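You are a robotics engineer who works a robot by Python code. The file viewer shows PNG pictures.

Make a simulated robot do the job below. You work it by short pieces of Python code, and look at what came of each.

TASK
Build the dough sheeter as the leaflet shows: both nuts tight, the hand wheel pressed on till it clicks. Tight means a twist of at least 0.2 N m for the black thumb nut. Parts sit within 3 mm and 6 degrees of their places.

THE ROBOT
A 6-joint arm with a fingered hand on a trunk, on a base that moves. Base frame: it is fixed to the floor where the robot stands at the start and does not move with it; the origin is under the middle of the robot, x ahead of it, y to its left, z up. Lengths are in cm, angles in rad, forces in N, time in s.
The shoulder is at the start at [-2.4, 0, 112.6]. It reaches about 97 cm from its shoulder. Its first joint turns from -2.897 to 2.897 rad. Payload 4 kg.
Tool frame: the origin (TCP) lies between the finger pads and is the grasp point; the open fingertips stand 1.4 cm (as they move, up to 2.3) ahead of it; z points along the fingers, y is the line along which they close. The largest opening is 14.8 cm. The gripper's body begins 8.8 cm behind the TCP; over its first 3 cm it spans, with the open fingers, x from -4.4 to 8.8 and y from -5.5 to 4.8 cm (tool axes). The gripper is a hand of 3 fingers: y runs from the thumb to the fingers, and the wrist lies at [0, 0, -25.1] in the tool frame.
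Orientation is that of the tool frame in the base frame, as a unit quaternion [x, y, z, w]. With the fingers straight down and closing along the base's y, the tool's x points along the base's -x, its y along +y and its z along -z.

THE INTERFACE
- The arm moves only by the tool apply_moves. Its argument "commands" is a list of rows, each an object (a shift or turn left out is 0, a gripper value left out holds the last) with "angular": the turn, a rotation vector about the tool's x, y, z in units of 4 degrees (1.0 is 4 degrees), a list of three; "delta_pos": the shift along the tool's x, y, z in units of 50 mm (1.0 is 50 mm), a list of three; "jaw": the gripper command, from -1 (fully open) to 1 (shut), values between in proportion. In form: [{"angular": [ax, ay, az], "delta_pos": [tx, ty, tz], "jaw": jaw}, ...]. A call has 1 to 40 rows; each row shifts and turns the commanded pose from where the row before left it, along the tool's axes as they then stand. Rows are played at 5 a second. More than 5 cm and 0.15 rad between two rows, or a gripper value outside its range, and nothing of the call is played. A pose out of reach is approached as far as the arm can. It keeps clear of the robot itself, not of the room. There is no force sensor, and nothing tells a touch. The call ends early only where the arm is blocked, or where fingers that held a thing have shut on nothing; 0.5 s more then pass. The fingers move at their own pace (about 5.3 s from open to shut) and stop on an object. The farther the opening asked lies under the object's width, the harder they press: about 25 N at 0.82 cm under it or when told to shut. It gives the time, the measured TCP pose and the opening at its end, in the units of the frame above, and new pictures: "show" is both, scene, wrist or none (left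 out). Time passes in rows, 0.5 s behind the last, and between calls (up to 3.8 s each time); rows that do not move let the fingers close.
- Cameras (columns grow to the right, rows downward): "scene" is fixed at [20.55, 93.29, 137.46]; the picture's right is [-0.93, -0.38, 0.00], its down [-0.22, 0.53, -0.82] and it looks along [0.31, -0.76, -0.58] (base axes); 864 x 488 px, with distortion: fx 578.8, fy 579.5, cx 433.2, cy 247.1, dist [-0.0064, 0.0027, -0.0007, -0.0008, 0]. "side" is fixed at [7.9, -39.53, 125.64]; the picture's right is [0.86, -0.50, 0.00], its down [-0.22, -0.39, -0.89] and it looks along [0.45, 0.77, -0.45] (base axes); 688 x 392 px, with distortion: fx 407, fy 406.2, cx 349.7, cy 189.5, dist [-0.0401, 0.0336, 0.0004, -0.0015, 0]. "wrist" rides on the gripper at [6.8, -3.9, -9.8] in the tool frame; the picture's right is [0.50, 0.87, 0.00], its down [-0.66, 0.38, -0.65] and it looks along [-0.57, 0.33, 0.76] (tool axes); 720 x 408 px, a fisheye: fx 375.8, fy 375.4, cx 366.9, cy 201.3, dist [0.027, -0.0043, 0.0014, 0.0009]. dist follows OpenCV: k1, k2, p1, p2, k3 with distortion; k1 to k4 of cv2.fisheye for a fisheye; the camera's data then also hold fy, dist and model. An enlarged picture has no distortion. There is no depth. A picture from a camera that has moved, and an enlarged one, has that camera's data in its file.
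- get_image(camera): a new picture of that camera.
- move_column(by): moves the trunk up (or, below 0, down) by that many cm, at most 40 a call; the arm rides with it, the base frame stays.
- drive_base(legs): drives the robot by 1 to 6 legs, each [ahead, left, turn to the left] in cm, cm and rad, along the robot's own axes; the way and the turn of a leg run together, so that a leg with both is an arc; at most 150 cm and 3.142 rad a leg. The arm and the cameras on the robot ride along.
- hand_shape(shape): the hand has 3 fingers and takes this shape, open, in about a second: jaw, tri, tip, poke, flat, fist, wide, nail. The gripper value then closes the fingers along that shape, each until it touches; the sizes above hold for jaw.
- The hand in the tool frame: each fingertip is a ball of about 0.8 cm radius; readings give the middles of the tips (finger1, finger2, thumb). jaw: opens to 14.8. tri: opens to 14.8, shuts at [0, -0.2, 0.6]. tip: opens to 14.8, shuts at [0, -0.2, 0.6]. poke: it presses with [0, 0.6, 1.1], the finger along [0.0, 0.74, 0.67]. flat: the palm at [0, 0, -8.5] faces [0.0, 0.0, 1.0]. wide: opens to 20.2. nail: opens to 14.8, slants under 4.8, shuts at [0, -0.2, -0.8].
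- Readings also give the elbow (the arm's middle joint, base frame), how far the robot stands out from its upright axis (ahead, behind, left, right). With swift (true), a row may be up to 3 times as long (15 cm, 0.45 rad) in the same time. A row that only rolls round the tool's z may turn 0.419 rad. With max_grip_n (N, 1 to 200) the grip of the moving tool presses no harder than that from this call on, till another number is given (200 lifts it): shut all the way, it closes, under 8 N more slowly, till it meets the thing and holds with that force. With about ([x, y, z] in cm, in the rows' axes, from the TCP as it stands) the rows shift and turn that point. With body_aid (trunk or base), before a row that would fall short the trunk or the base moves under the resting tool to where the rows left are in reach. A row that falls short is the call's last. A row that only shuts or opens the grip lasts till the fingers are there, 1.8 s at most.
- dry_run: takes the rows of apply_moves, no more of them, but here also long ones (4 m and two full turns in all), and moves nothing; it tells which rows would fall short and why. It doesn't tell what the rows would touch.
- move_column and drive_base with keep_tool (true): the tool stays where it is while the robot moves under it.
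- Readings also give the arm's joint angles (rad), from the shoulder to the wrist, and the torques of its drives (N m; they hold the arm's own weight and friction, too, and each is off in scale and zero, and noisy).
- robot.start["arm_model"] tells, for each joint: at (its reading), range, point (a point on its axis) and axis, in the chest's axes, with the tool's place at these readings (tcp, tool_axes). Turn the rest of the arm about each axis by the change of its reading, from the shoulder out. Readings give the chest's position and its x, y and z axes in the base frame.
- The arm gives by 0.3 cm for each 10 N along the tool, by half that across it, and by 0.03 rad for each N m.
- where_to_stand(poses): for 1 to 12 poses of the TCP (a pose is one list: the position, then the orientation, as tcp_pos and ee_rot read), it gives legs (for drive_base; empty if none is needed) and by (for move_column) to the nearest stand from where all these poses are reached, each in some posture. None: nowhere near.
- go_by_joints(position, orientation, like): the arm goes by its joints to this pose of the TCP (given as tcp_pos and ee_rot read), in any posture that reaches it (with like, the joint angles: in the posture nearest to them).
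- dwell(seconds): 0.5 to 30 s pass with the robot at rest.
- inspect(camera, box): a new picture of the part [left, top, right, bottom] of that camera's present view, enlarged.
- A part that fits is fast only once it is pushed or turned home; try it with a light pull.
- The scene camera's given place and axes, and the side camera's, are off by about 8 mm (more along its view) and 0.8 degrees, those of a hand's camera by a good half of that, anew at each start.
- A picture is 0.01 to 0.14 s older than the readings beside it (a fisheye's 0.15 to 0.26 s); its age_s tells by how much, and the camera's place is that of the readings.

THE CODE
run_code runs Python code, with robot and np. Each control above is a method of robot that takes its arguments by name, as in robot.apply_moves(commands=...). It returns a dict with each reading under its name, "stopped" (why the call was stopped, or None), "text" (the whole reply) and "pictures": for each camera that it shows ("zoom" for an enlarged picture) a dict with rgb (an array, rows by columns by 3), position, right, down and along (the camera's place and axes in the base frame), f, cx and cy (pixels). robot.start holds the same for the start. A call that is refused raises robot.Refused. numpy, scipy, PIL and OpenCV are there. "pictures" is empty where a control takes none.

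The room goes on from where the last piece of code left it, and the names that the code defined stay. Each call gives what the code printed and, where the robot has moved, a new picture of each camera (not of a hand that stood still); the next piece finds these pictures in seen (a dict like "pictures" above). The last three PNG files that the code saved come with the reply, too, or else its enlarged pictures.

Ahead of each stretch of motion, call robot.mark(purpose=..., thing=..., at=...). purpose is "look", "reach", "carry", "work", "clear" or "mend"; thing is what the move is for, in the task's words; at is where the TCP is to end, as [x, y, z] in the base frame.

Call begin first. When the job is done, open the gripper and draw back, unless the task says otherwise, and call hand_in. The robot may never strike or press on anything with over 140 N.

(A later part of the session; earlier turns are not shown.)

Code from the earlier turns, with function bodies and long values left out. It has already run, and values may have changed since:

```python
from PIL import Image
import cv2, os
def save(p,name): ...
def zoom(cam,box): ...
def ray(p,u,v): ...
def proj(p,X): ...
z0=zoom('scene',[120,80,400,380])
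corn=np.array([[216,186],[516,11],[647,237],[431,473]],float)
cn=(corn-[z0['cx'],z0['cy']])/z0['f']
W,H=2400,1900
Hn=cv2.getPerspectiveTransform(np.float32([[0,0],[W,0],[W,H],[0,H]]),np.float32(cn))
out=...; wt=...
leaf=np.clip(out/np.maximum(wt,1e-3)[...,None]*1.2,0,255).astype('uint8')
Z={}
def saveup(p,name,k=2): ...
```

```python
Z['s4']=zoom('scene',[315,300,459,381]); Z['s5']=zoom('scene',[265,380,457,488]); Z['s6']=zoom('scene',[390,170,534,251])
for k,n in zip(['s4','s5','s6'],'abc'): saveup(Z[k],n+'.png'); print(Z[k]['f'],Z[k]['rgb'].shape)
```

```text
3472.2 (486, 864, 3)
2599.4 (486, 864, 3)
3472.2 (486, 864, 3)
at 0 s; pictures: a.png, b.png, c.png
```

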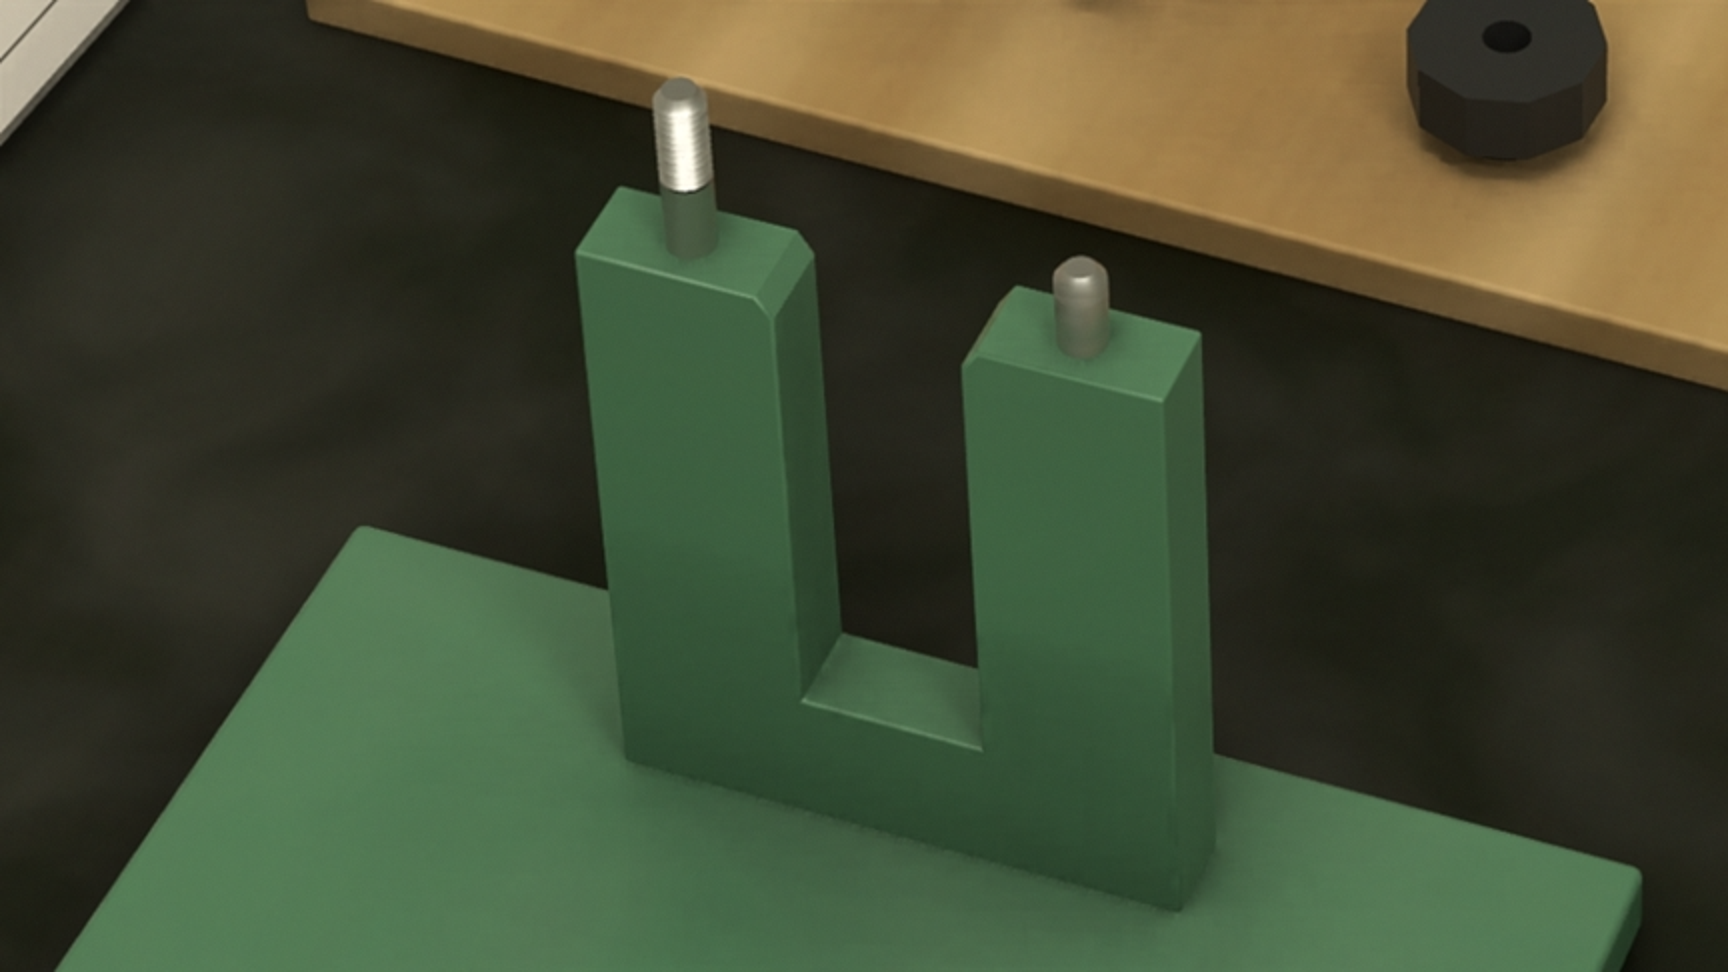

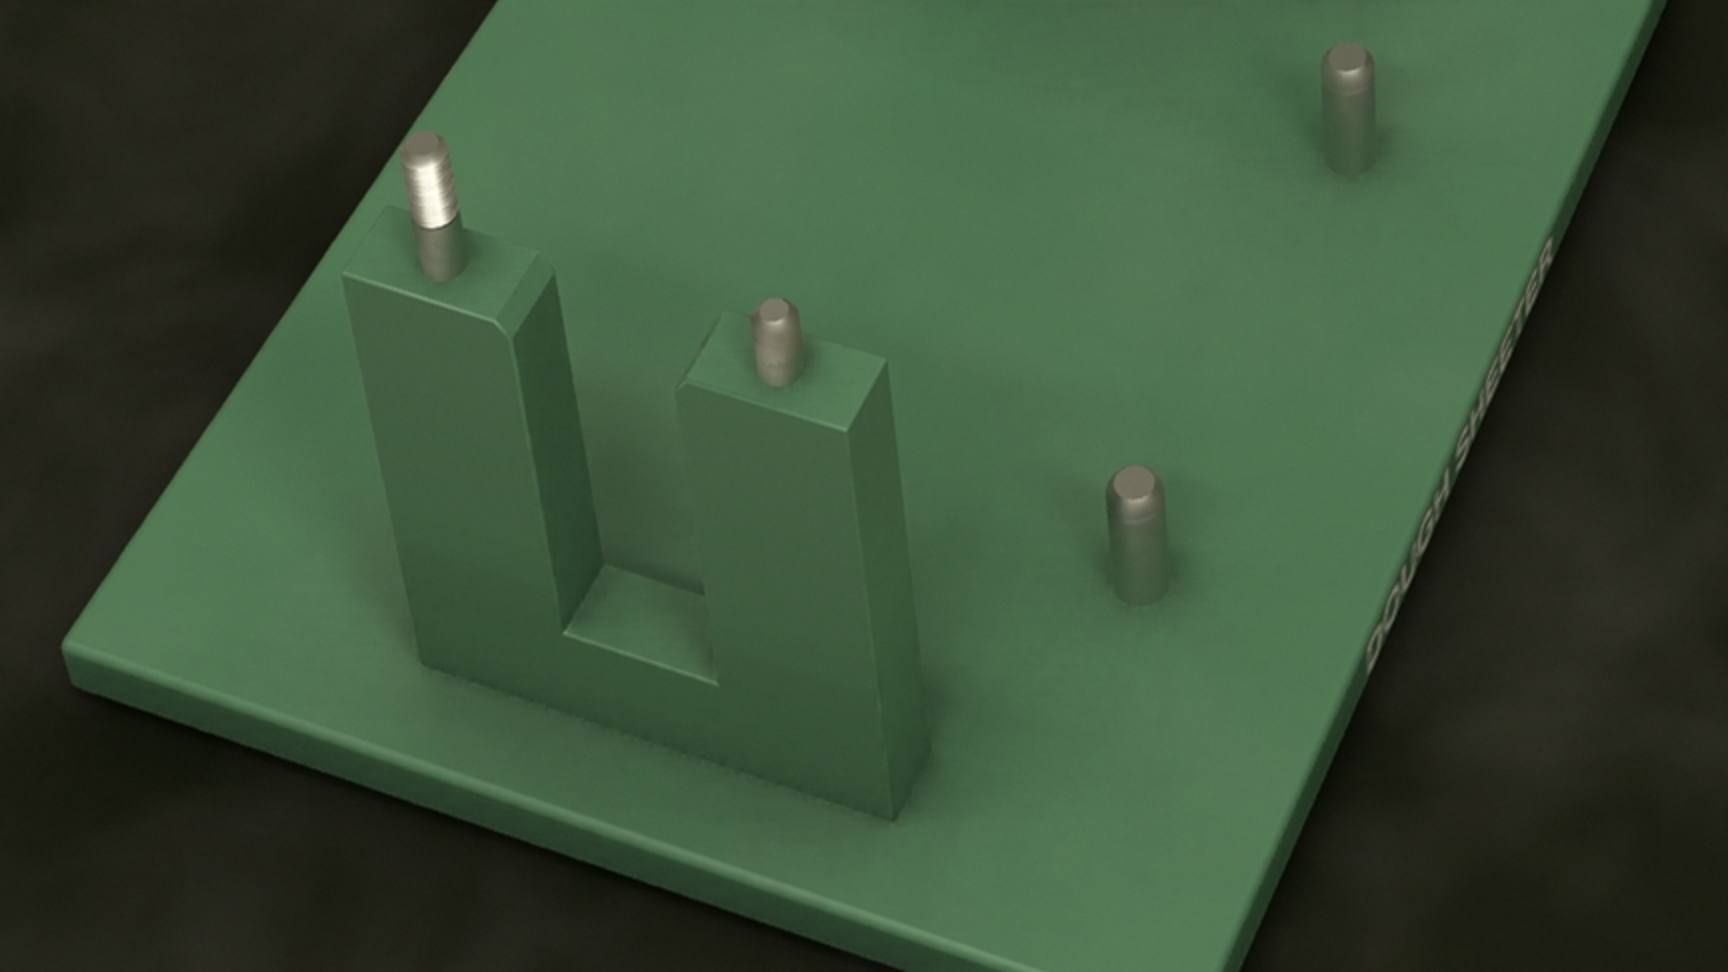

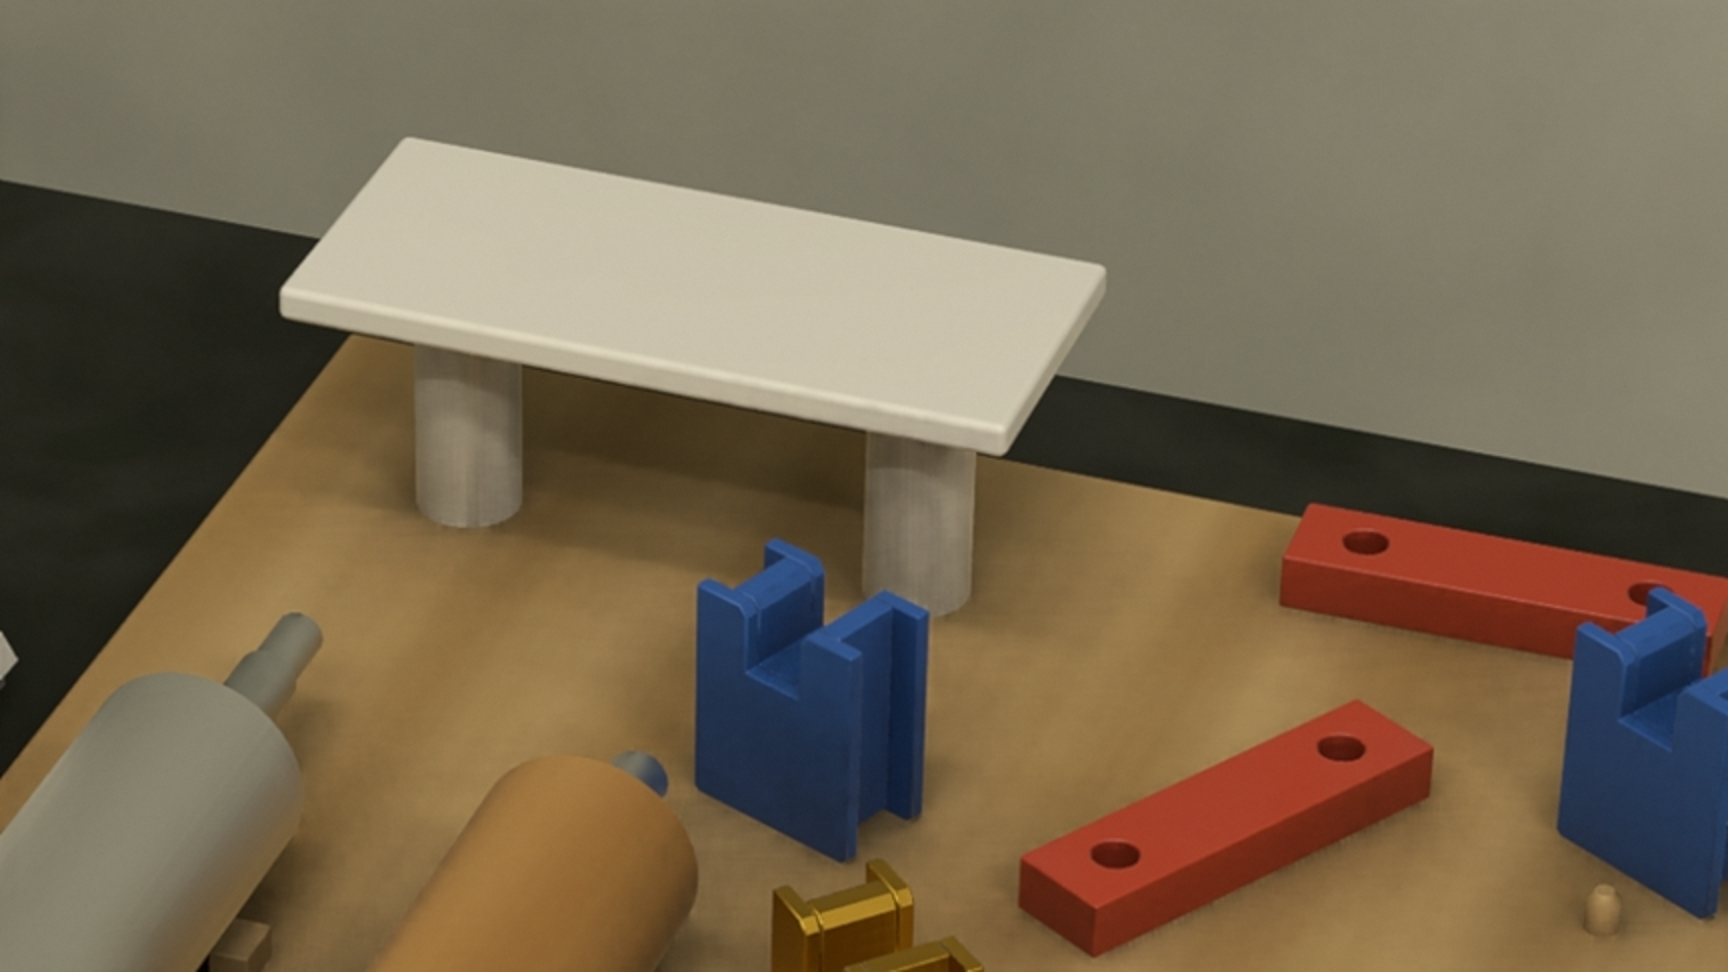

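```python
Z['w1']=zoom('wrist',[330,0,550,125]); Z['w2']=zoom('wrist',[370,100,590,250]); Z['w3']=zoom('wrist',[270,90,470,203])
for k,n in zip(['w1','w2','w3'],'abc'): saveup(Z[k],n+'.png'); print({a:b for a,b in Z[k].items() if a!='rgb'})
r=robot.get_image(camera='wrist');print(r.keys(), r['text']); print({a:b for a,b in r['pictures']['wrist'].items() if a!='rgb'})
print({a:b for a,b in Z['d1'].items() if a!='rgb'})
```

```text
{'position': array([ 32.85,  -9.15, 116.18]), 'right': array([-5.001e-01,  8.661e-01, -8.000e-04]), 'down': array([0.6545, 0.3785, 0.6546]), 'along': array([ 0.5672,  0.3267, -0.756 ]), 'f': 1040.4, 'cx': 112.4, 'cy': 801.7, 'age_s': 0.169}
{'position': array([ 32.85,  -9.15, 116.18]), 'right': array([-5.001e-01,  8.661e-01, -8.000e-04]), 'down': array([0.6545, 0.3785, 0.6546]), 'along': array([ 0.5672,  0.3267, -0.756 ]), 'f': 1063.1, 'cx': -8.7, 'cy': 447.5, 'age_s': 0.169}
{'position': array([ 32.85,  -9.15, 116.18]), 'right': array([-5.001e-01,  8.661e-01, -8.000e-04]), 'down': array([0.6545, 0.3785, 0.6546]), 'along': array([ 0.5672,  0.3267, -0.756 ]), 'f': 1286.2, 'cx': 348.1, 'cy': 557.8, 'age_s': 0.169}
dict_keys(['stopped', 'text', 'taken', 'pictures']) taken
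{'position': array([ 32.85,  -9.15, 116.18]), 'right': array([-5.001e-01,  8.661e-01, -8.000e-04]), 'down': array([0.6545, 0.3785, 0.6546]), 'along': array([ 0.5672,  0.3267, -0.756 ]), 'f': 375.8, 'cx': 366.9, 'cy': 201.3, 'fy': 375.4, 'dist': array([ 0.027 , -0.0043,  0.0014,  0.0009]), 'model': 'fisheye', 'age_s': 0.169}
{'position': array([  7.9 , -39.53, 125.64]), 'right': array([ 0.8649, -0.502 ,  0.    ]), 'down': array([-0.2249, -0.3875, -0.894 ]), 'along': array([ 0.4488,  0.7732, -0.4481]), 'f': 1970.4, 'cx': 463.6, 'cy': 191.7, 'age_s': 0.098}
at 0 s; pictures: a.png, b.png, c.png
```

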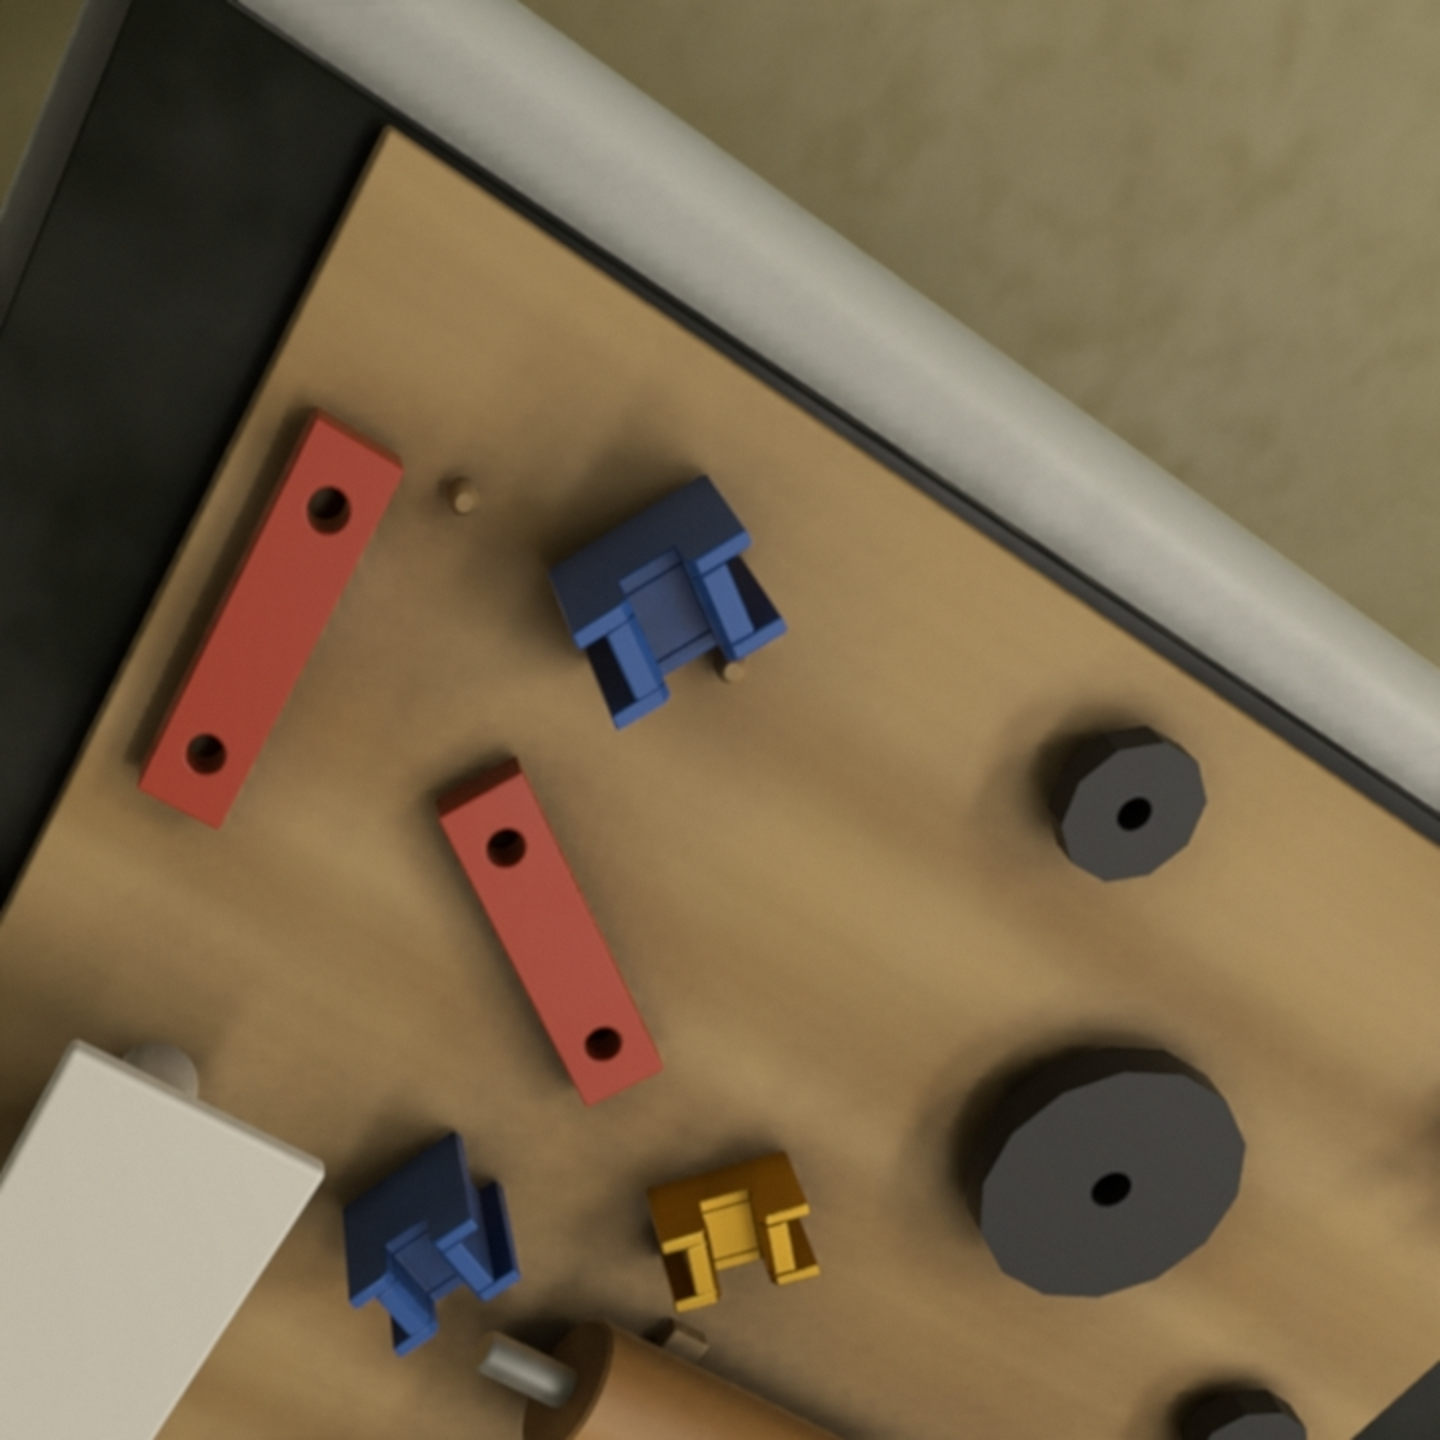

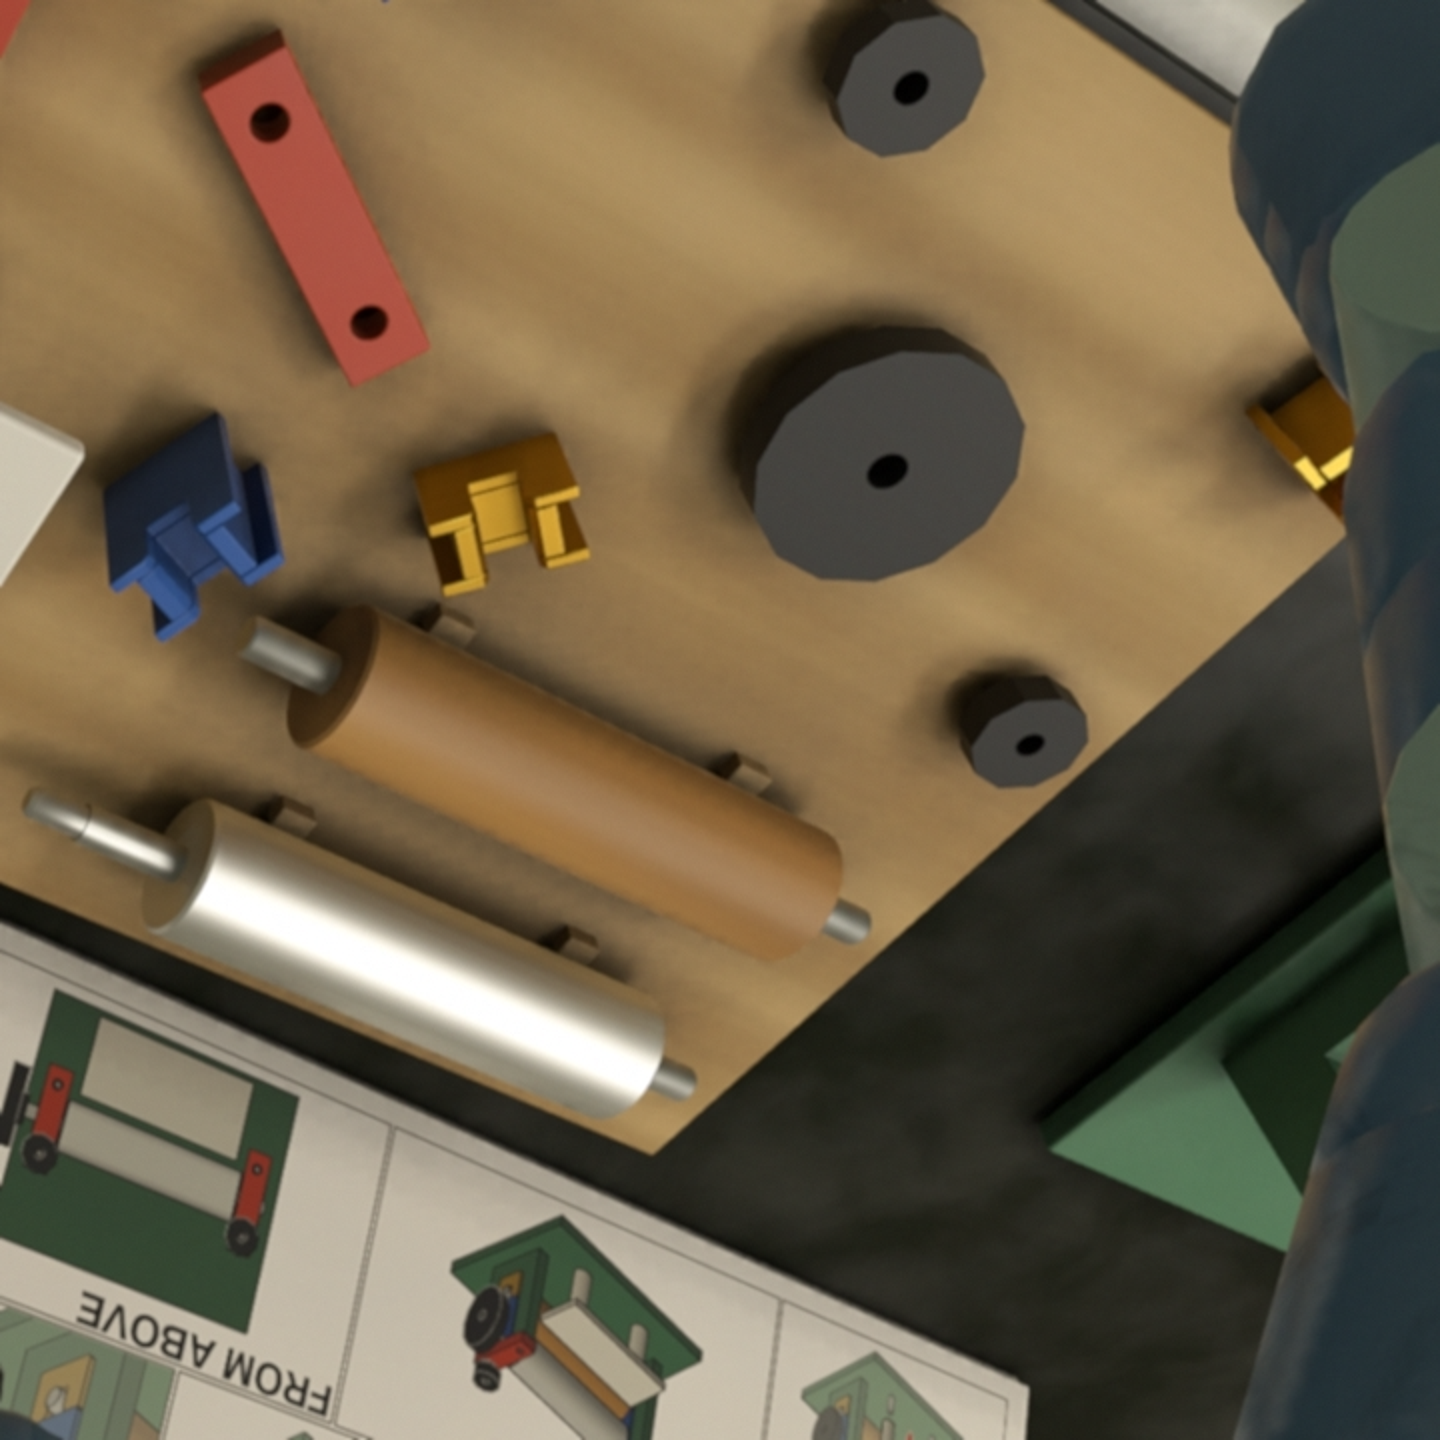

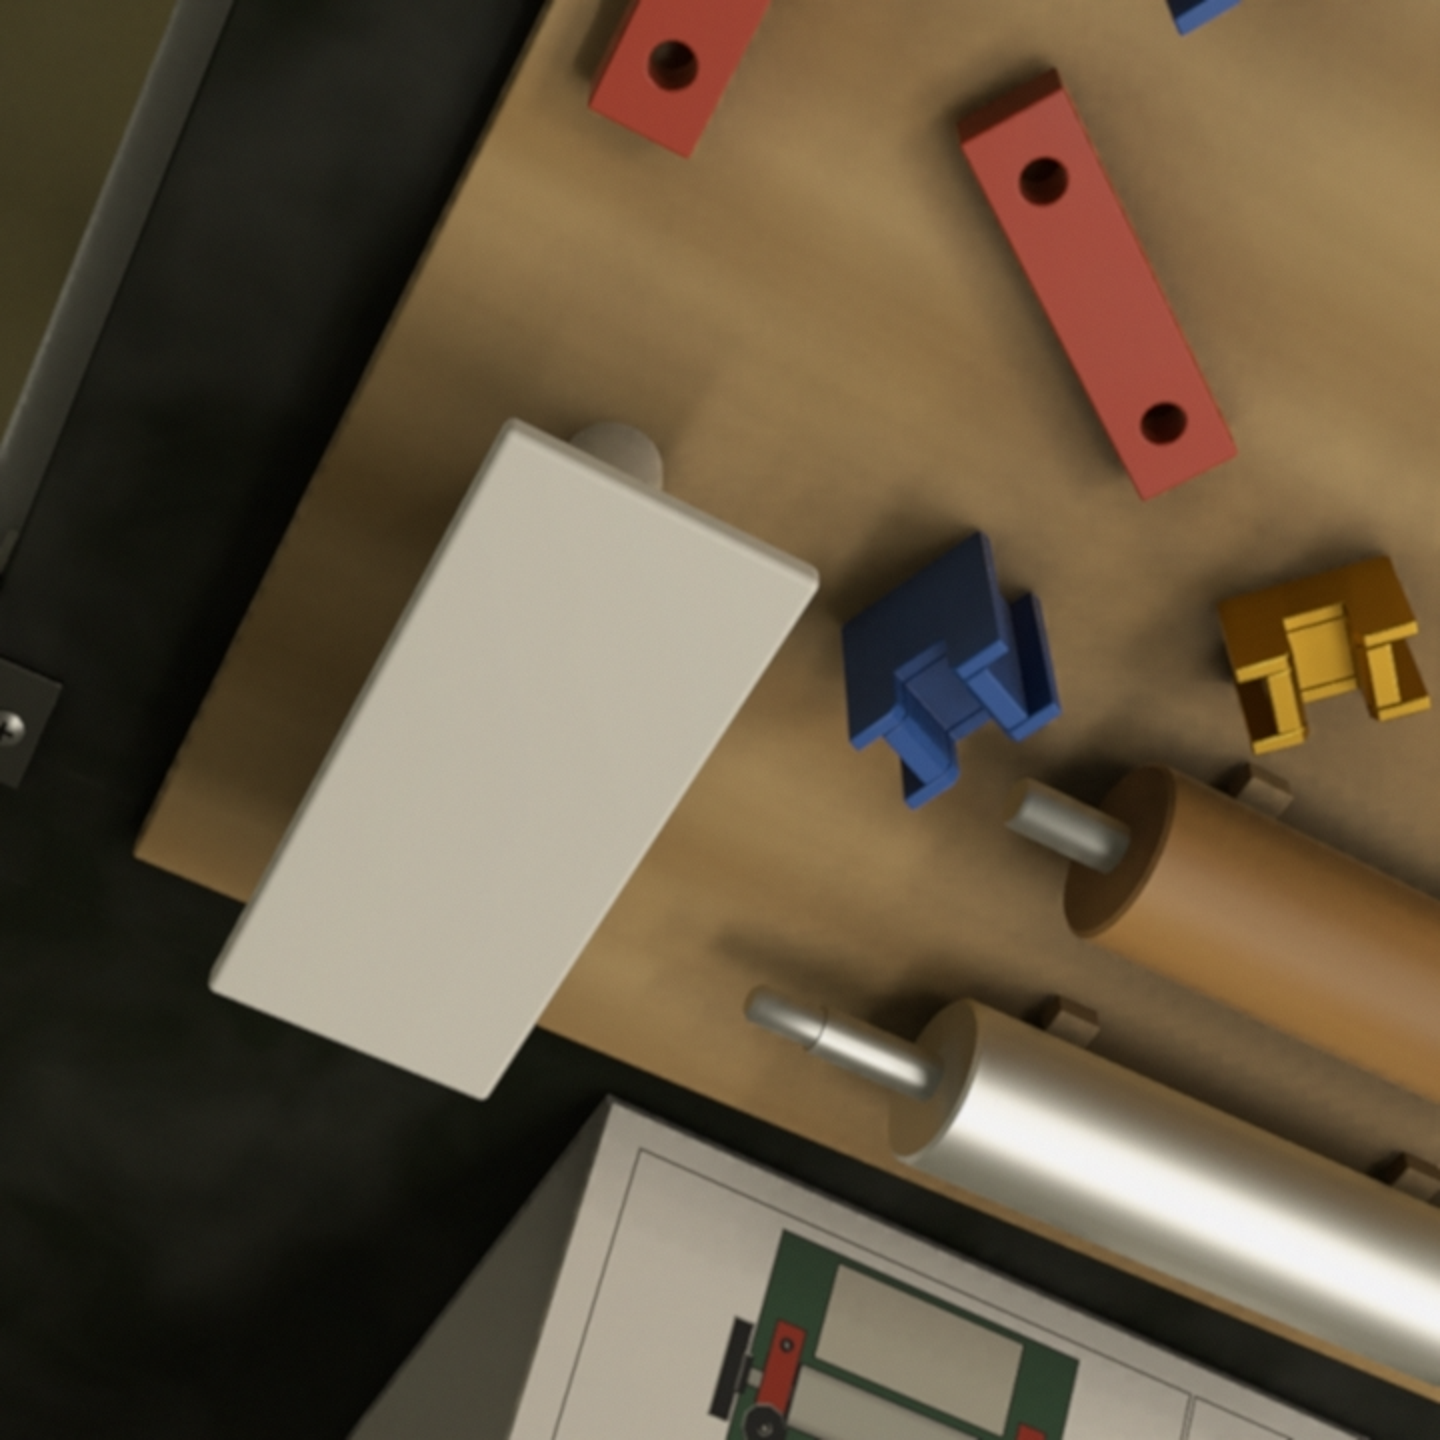

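```python
Z['sh0']=zoom('scene',[470,0,630,90]); Z['dh0']=zoom('side',[320,90,540,215]); Z['wh0']=zoom('wrist',[280,230,460,408])
for k,n in zip(['sh0','dh0','wh0'],'abc'): saveup(Z[k],n+'.png')
```

```text
at 0 s; pictures: a.png, b.png, c.png
```

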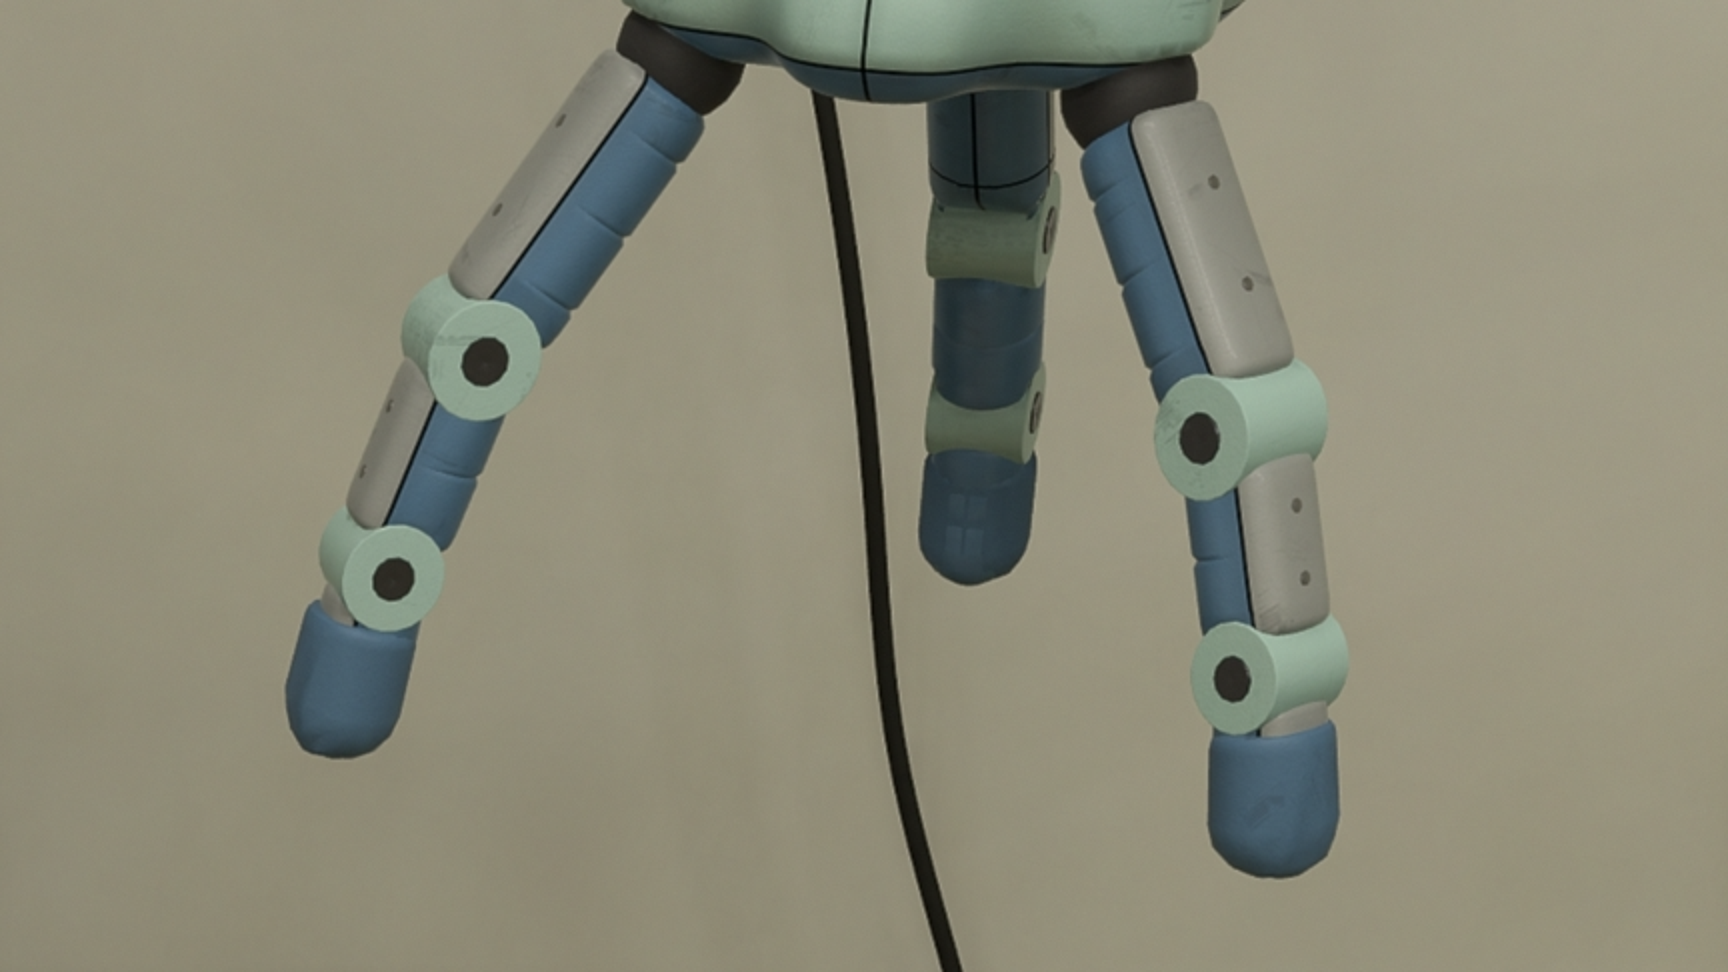

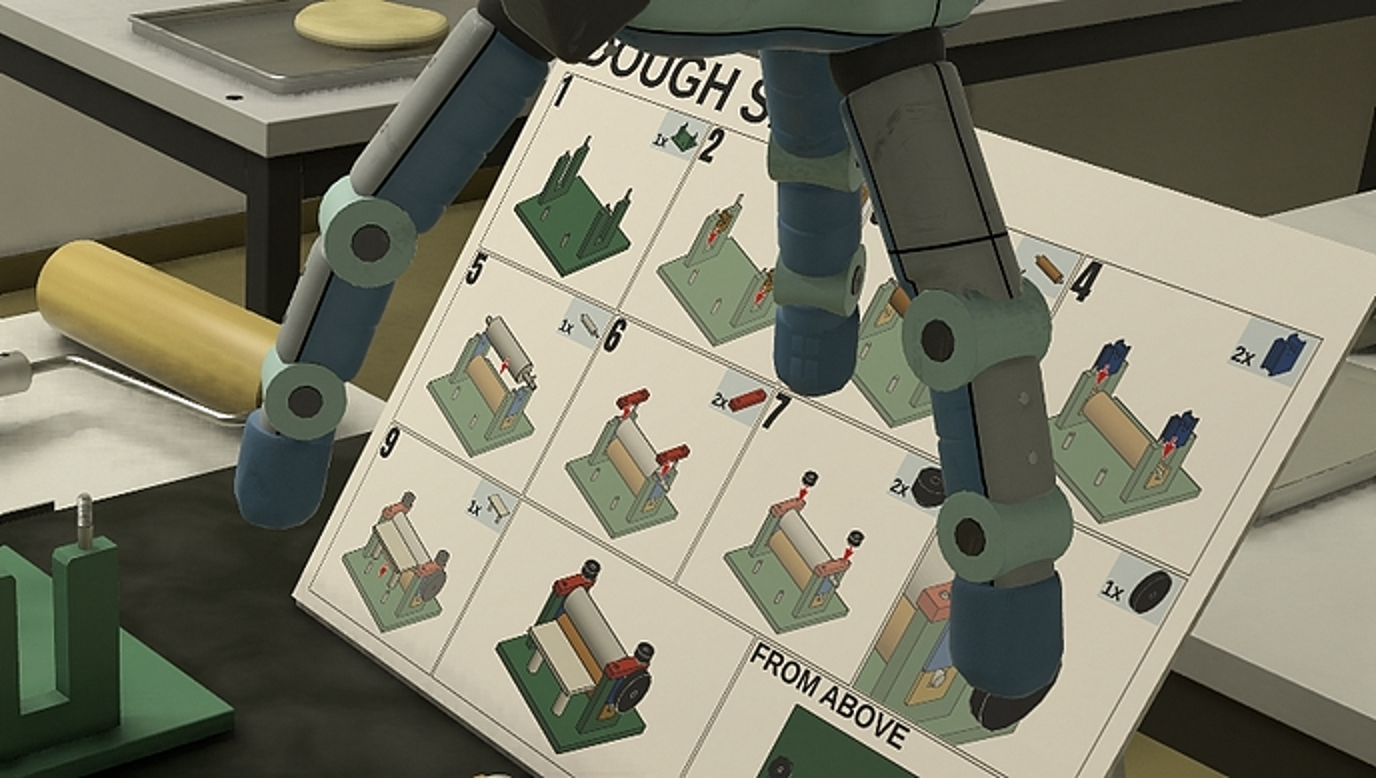

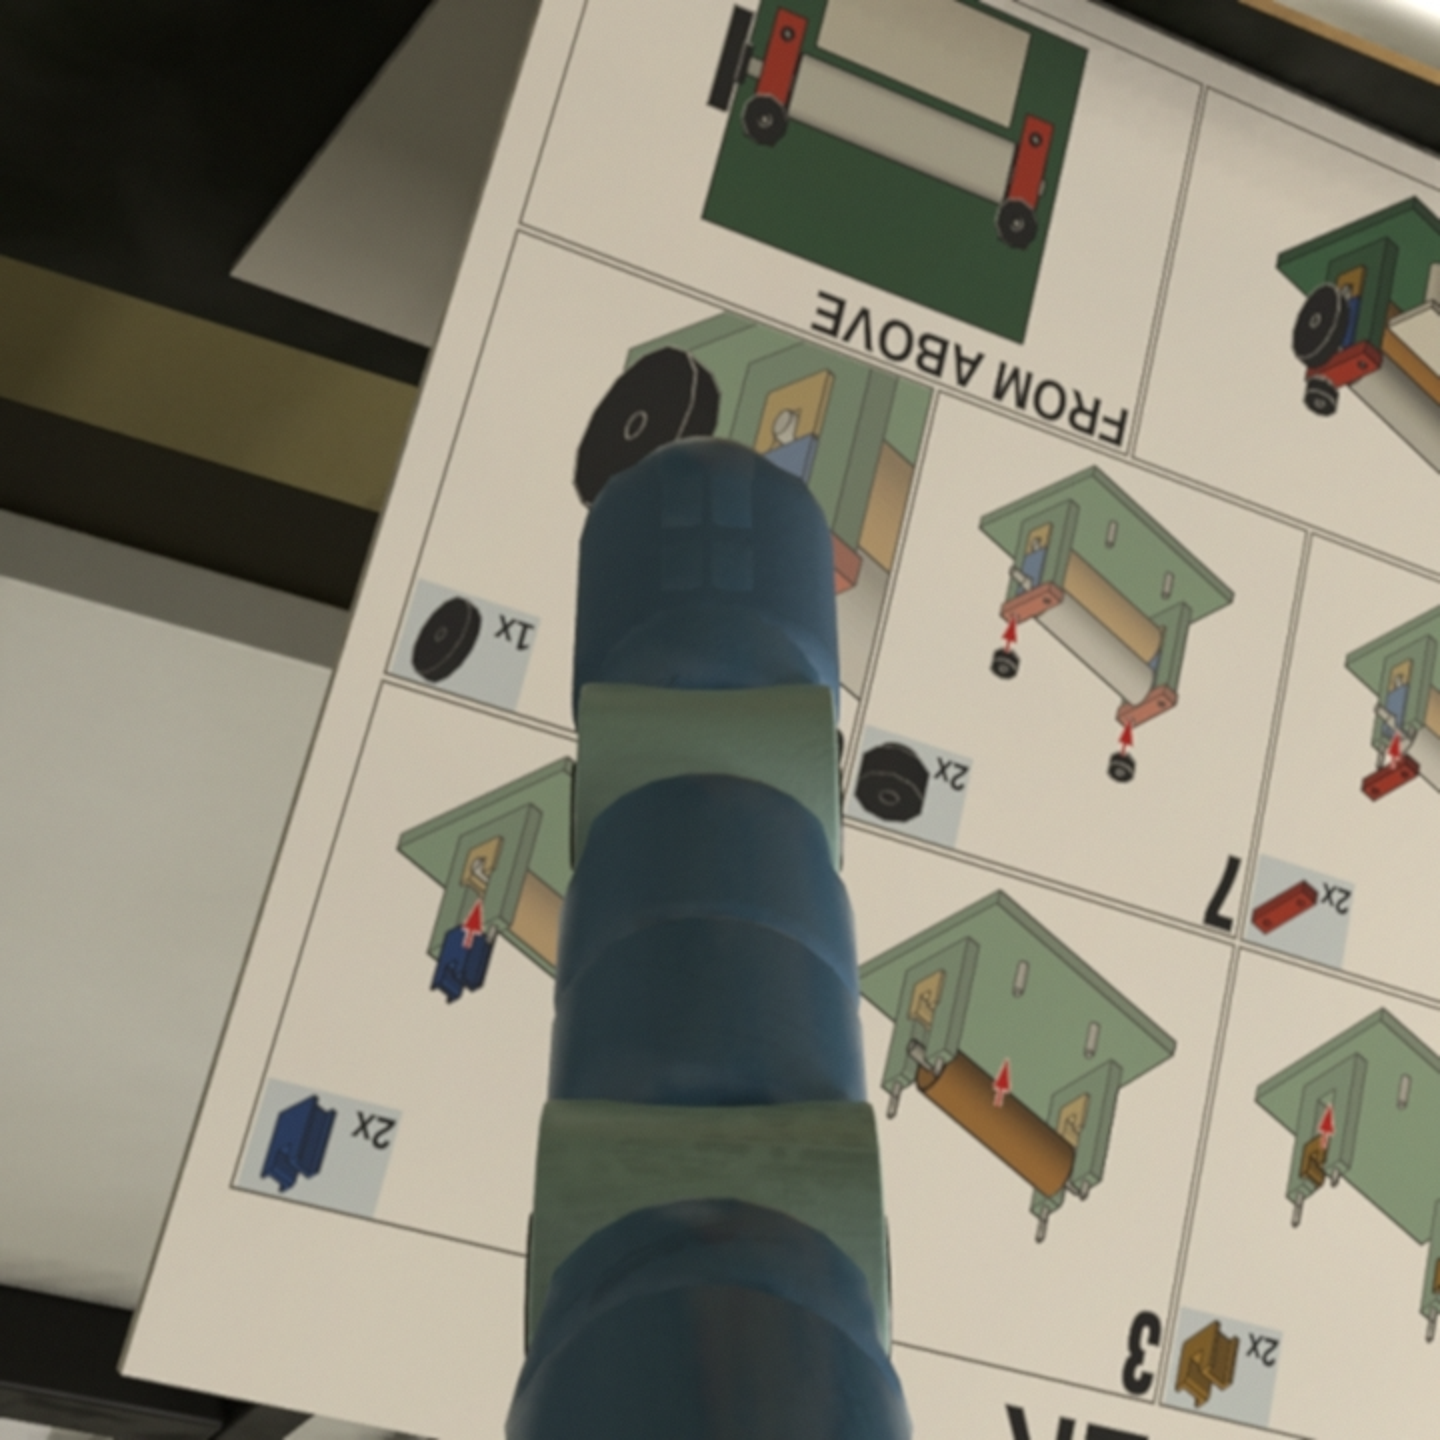

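```python
from scipy.spatial.transform import Rotation as Rot
from scipy.optimize import least_squares
np.set_printoptions(precision=3,suppress=True,linewidth=150)
ST=dict(robot.start)
def pose(st=None):
    st=st or ST
    return np.array(st['tcp_pos'],float), Rot.from_quat(st['ee_rot']).as_matrix()
for k in Z:
    Z[k]['cam']={'s':'scene','d':'side','w':'wrist'}[k[0]]; Z[k]['pose']=pose(); Z[k]['tips']=np.array(ST['fingertips'])
def zoom(cam,box):
    r=robot.inspect(camera=cam,box=[int(round(b)) for b in box]); z=r['pictures']['zoom']; z['cam']=cam; z['pose']=pose(); z['tips']=np.array(ST['fingertips']); return z
CAL={'scene':np.zeros(6),'side':np.zeros(6),'wrist':np.zeros(6)}
def cam(p,cal=None):
    c=(cal or CAL)[p['cam']]
    if '_R' not in p:
        R=np.stack([p['right'],p['down'],p['along']],1); U,_,V=np.linalg.svd(R); p['_R']=U@V
    R=p['_R']
    return np.array(p['position'])+R@c[:3], R@Rot.from_rotvec(c[3:]).as_matrix()
def proj(p,X,cal=None):   # to the 2x picture
    t,R=cam(p,cal); Y=(np.asarray(X,float)-t)@R
    return (np.stack([p['cx']+p['f']*Y[...,0]/Y[...,2],p['cy']+p['f']*Y[...,1]/Y[...,2]],-1)+0.5)*2-0.5
def ray(p,uv,cal=None):
    t,R=cam(p,cal); u,v=(np.array(uv,float)+0.5)/2-0.5
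    d=R@np.array([(u-p['cx'])/p['f'],(v-p['cy'])/p['f'],1]); return t,d/np.linalg.norm(d)
def tri(obs):
    A=np.zeros((3,3));b=np.zeros(3)
    for k,uv in obs:
        t,d=ray(Z[k],uv); M=np.eye(3)-np.outer(d,d); A+=M;b+=M@t
    return np.linalg.solve(A,b)
def onz(k,uv,z):
    t,d=ray(Z[k],uv); return t+d*(z-t[2])/d[2]
OBS={
'rA1':[('s1',(885,183)),('d3',(614,492)),('w1',(206,754)),('w3',(673,65))],
'rA2':[('s1',(1170,236)),('d3',(466,573)),('w1',(328,510))],
'rB1':[('s1',(860,388)),('d3',(422,366)),('w1',(506,847))],
'rB2':[('s1',(635,494)),('d3',(400,246)),('w1',(603,1043))],
'n1':[('s1',(1112,811)),('s2',(1472,152)),('d2',(425,594)),('w1',(1134,814))],
'n2':[('s2',(486,574)),('d2',(480,220)),('w2',(1030,744))],
'wh':[('s2',(949,263)),('d2',(521,398)),('w2',(887,471))],
't1':[('s1',(1501,291)),('d3',(336,752)),('w1',(388,126))],
't2':[('s6',(353,335)),('d3',(1173,297)),('w3',(136,855))],
'studR':[('s4',(680,89)),('d1',(764,189))],
'pinR':[('s4',(1080,265)),('d1',(599,274))],
'pinL':[('s5',(775,309)),('d1',(324,73))],
'dowR':[('s5',(1348,56)),('d1',(442,495))],
'dowL':[('s5',(1134,483)),('d1',(312,381))],
'Rmm':[('s4',(1200,332)),('d1',(570,334))],
'Rmp':[('s4',(1163,401)),('d1',(551,316))],
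'Rpm':[('s4',(620,186)),('d1',(816,267))],
'Rpp':[('s4',(577,252)),('d1',(795,252))],
'Lmm':[('s5',(887,359)),('d1',(296,125))],
'Lmp':[('s5',(848,430)),('d1',(281,112))],
'Lpm':[('s5',(387,206)),('d1',(525,72))],
'Lpp':[('s5',(343,273)),('d1',(507,60))],
'peg1':[('s1',(1123,531)),('w1',(733,672))],
'peg2':[('d3',(371,546)),('w1',(463,502))],
'tb1':[('s6',(406,137)),('d3',(1112,134)),('w3',(209,989))],
'tb2':[('s6',(1106,267)),('d3',(779,296)),('w3',(513,427))],
'tb3':[('s6',(1003,432)),('d3',(629,179)),('w3',(819,585))],
'tb4':[('s6',(280,290)),('d3',(954,32)),('w3',(485,1102))],
}
TIPS=[('sh0',1,(344,702)),('sh0',0,(1273,816)),('sh0',2,(974,531)),('dh0',0,(281,483)),('dh0',1,(814,355)),('dh0',2,(1006,642))]
LEVEL=[['rA1','rA2','rB1','rB2'],['n1','n2'],['t1','t2'],['pinR','pinL'],['dowR','dowL'],['Rmm','Rmp','Rpm','Rpp','Lmm','Lmp','Lpm','Lpp'],['tb1','tb2','tb3','tb4']]
def BA(verbose=True):
    global CAL,P
    names=list(OBS)
    x0=np.concatenate([CAL['scene'],CAL['side'],CAL['wrist']]+[tri(OBS[n]) for n in names])
    def un(x): return {'scene':x[:6],'side':x[6:12],'wrist':x[12:18]},{n:x[18+3*i:21+3*i] for i,n in enumerate(names)}
    def res(x):
        c,Pp=un(x); r=[]
        for n in names:
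            for k,uv in OBS[n]:
                s=1.5
                if Z[k]['cam']=='wrist': s=np.hypot(1.5,2*Z[k]['f']*np.hypot(0.03/np.linalg.norm(Pp[n]-Z[k]['position']),0.0005))
                r+=list((proj(Z[k],Pp[n],c)-uv)/s)
        for k,i,uv in TIPS:
            p,R=Z[k]['pose']; r+=list((proj(Z[k],p+R@Z[k]['tips'][i],c)-uv)/5)
        for L in LEVEL:
            zz=np.array([Pp[n][2] for n in L]); r+=list((zz-zz.mean())/0.02)
        for k,s in (('scene',1),('side',1),('wrist',.6)): r+=list(c[k]/(np.array([.6,.6,1,.012,.012,.012])*s))
        return np.array(r)
    s=least_squares(res,x0,loss='soft_l1',x_scale='jac'); CAL,P=un(s.x)
    cov=np.linalg.inv(s.jac.T@s.jac); sd=np.sqrt(np.diag(cov))
    print(CAL, s.cost)
    if verbose:
        for i,n in enumerate(names): print(n,P[n],sd[18+3*i:21+3*i],[ (k,round(float(np.linalg.norm(proj(Z[k],P[n])-uv)),1)) for k,uv in OBS[n]])
    for k,i,uv in TIPS:
        p,R=Z[k]['pose']; print(k,i,proj(Z[k],p+R@Z[k]['tips'][i])-uv)
BA()
```

```text
{'scene': array([ 0.307, -0.129,  1.303, -0.003, -0.002,  0.001]), 'side': array([-0.169,  0.26 ,  0.131,  0.004,  0.005,  0.004]), 'wrist': array([-0.001, -0.178, -0.271, -0.   ,  0.   , -0.001])} 9.32305120096391
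rA1 [44.65  -2.818 75.711] [0.082 0.097 0.187] [('s1', 0.3), ('d3', 0.3), ('w1', 0.6), ('w3', 0.4)]
rA2 [39.894 -3.036 75.707] [0.069 0.095 0.187] [('s1', 0.5), ('d3', 0.3), ('w1', 0.9)]
rB1 [43.268  3.159 75.711] [0.083 0.114 0.186] [('s1', 0.3), ('d3', 0.1), ('w1', 0.4)]
rB2 [45.631  7.291 75.712] [0.097 0.131 0.186] [('s1', 0.3), ('d3', 0.3), ('w1', 0.1)]
n1 [36.573 13.008 76.221] [0.091 0.156 0.181] [('s1', 0.4), ('s2', 0.3), ('d2', 0.6), ('w1', 1.5)]
n2 [46.265 26.921 76.217] [0.145 0.229 0.182] [('s2', 0.2), ('d2', 0.2), ('w2', 1.1)]
wh [42.633 18.512 76.406] [0.113 0.183 0.181] [('s2', 0.0), ('d2', 0.2), ('w2', 0.2)]
t1 [34.76  -5.027 74.692] [0.067 0.093 0.195] [('s1', 0.3), ('d3', 0.9), ('w1', 1.7)]
t2 [63.456 -4.278 74.685] [0.178 0.13  0.197] [('s6', 0.2), ('d3', 0.5), ('w3', 1.1)]
studR [50.473 41.327 85.585] [0.197 0.309 0.137] [('s4', 0.2), ('d1', 0.5)]
pinR [45.715 41.125 84.431] [0.185 0.307 0.144] [('s4', 0.5), ('d1', 1.2)]
pinL [45.031 57.033 84.429] [0.237 0.398 0.147] [('s5', 0.2), ('d1', 0.7)]
dowR [42.751 44.977 77.261] [0.195 0.33  0.183] [('s5', 0.3), ('d1', 0.4)]
dowL [42.424 52.943 77.26 ] [0.22  0.376 0.184] [('s5', 0.1), ('d1', 0.3)]
Rmm [44.562 40.52  83.311] [0.181 0.303 0.149] [('s4', 0.3), ('d1', 0.8)]
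Rmp [44.51  41.669 83.309] [0.185 0.311 0.15 ] [('s4', 0.8), ('d1', 2.6)]
Rpm [51.659 40.828 83.317] [0.2   0.308 0.149] [('s4', 0.2), ('d1', 0.6)]
Rpp [51.612 41.97  83.305] [0.204 0.315 0.15 ] [('s4', 0.7), ('d1', 1.9)]
Lmm [43.875 56.434 83.314] [0.233 0.394 0.151] [('s5', 0.4), ('d1', 0.8)]
Lmp [43.833 57.554 83.308] [0.236 0.401 0.151] [('s5', 0.4), ('d1', 1.0)]
Lpm [50.978 56.743 83.314] [0.249 0.398 0.151] [('s5', 0.1), ('d1', 0.4)]
Lpp [50.922 57.867 83.311] [0.252 0.405 0.151] [('s5', 0.3), ('d1', 0.6)]
peg1 [38.491  5.016 75.436] [0.077 0.124 0.189] [('s1', 0.3), ('w1', 0.7)]
peg2 [38.645 -0.969 75.397] [0.078 0.109 0.207] [('d3', 0.2), ('w1', 0.4)]
tb1 [61.692 -2.641 79.834] [0.164 0.125 0.165] [('s6', 0.0), ('d3', 0.3), ('w3', 0.7)]
tb2 [49.369 -2.914 79.84 ] [0.098 0.102 0.164] [('s6', 0.4), ('d3', 1.6), ('w3', 3.2)]
tb3 [49.268  2.543 79.821] [0.101 0.115 0.164] [('s6', 1.3), ('d3', 0.7), ('w3', 1.0)]
tb4 [61.58   2.855 79.836] [0.166 0.137 0.164] [('s6', 0.3), ('d3', 0.6), ('w3', 0.8)]
sh0 1 [5.806 0.509]
sh0 0 [-2.606  0.838]
sh0 2 [-0.733 -1.676]
dh0 0 [-0.869 -0.397]
dh0 1 [-0.611  2.014]
dh0 2 [ 1.081 -0.596]
at 0 s; pictures: none, as the robot has not moved
```

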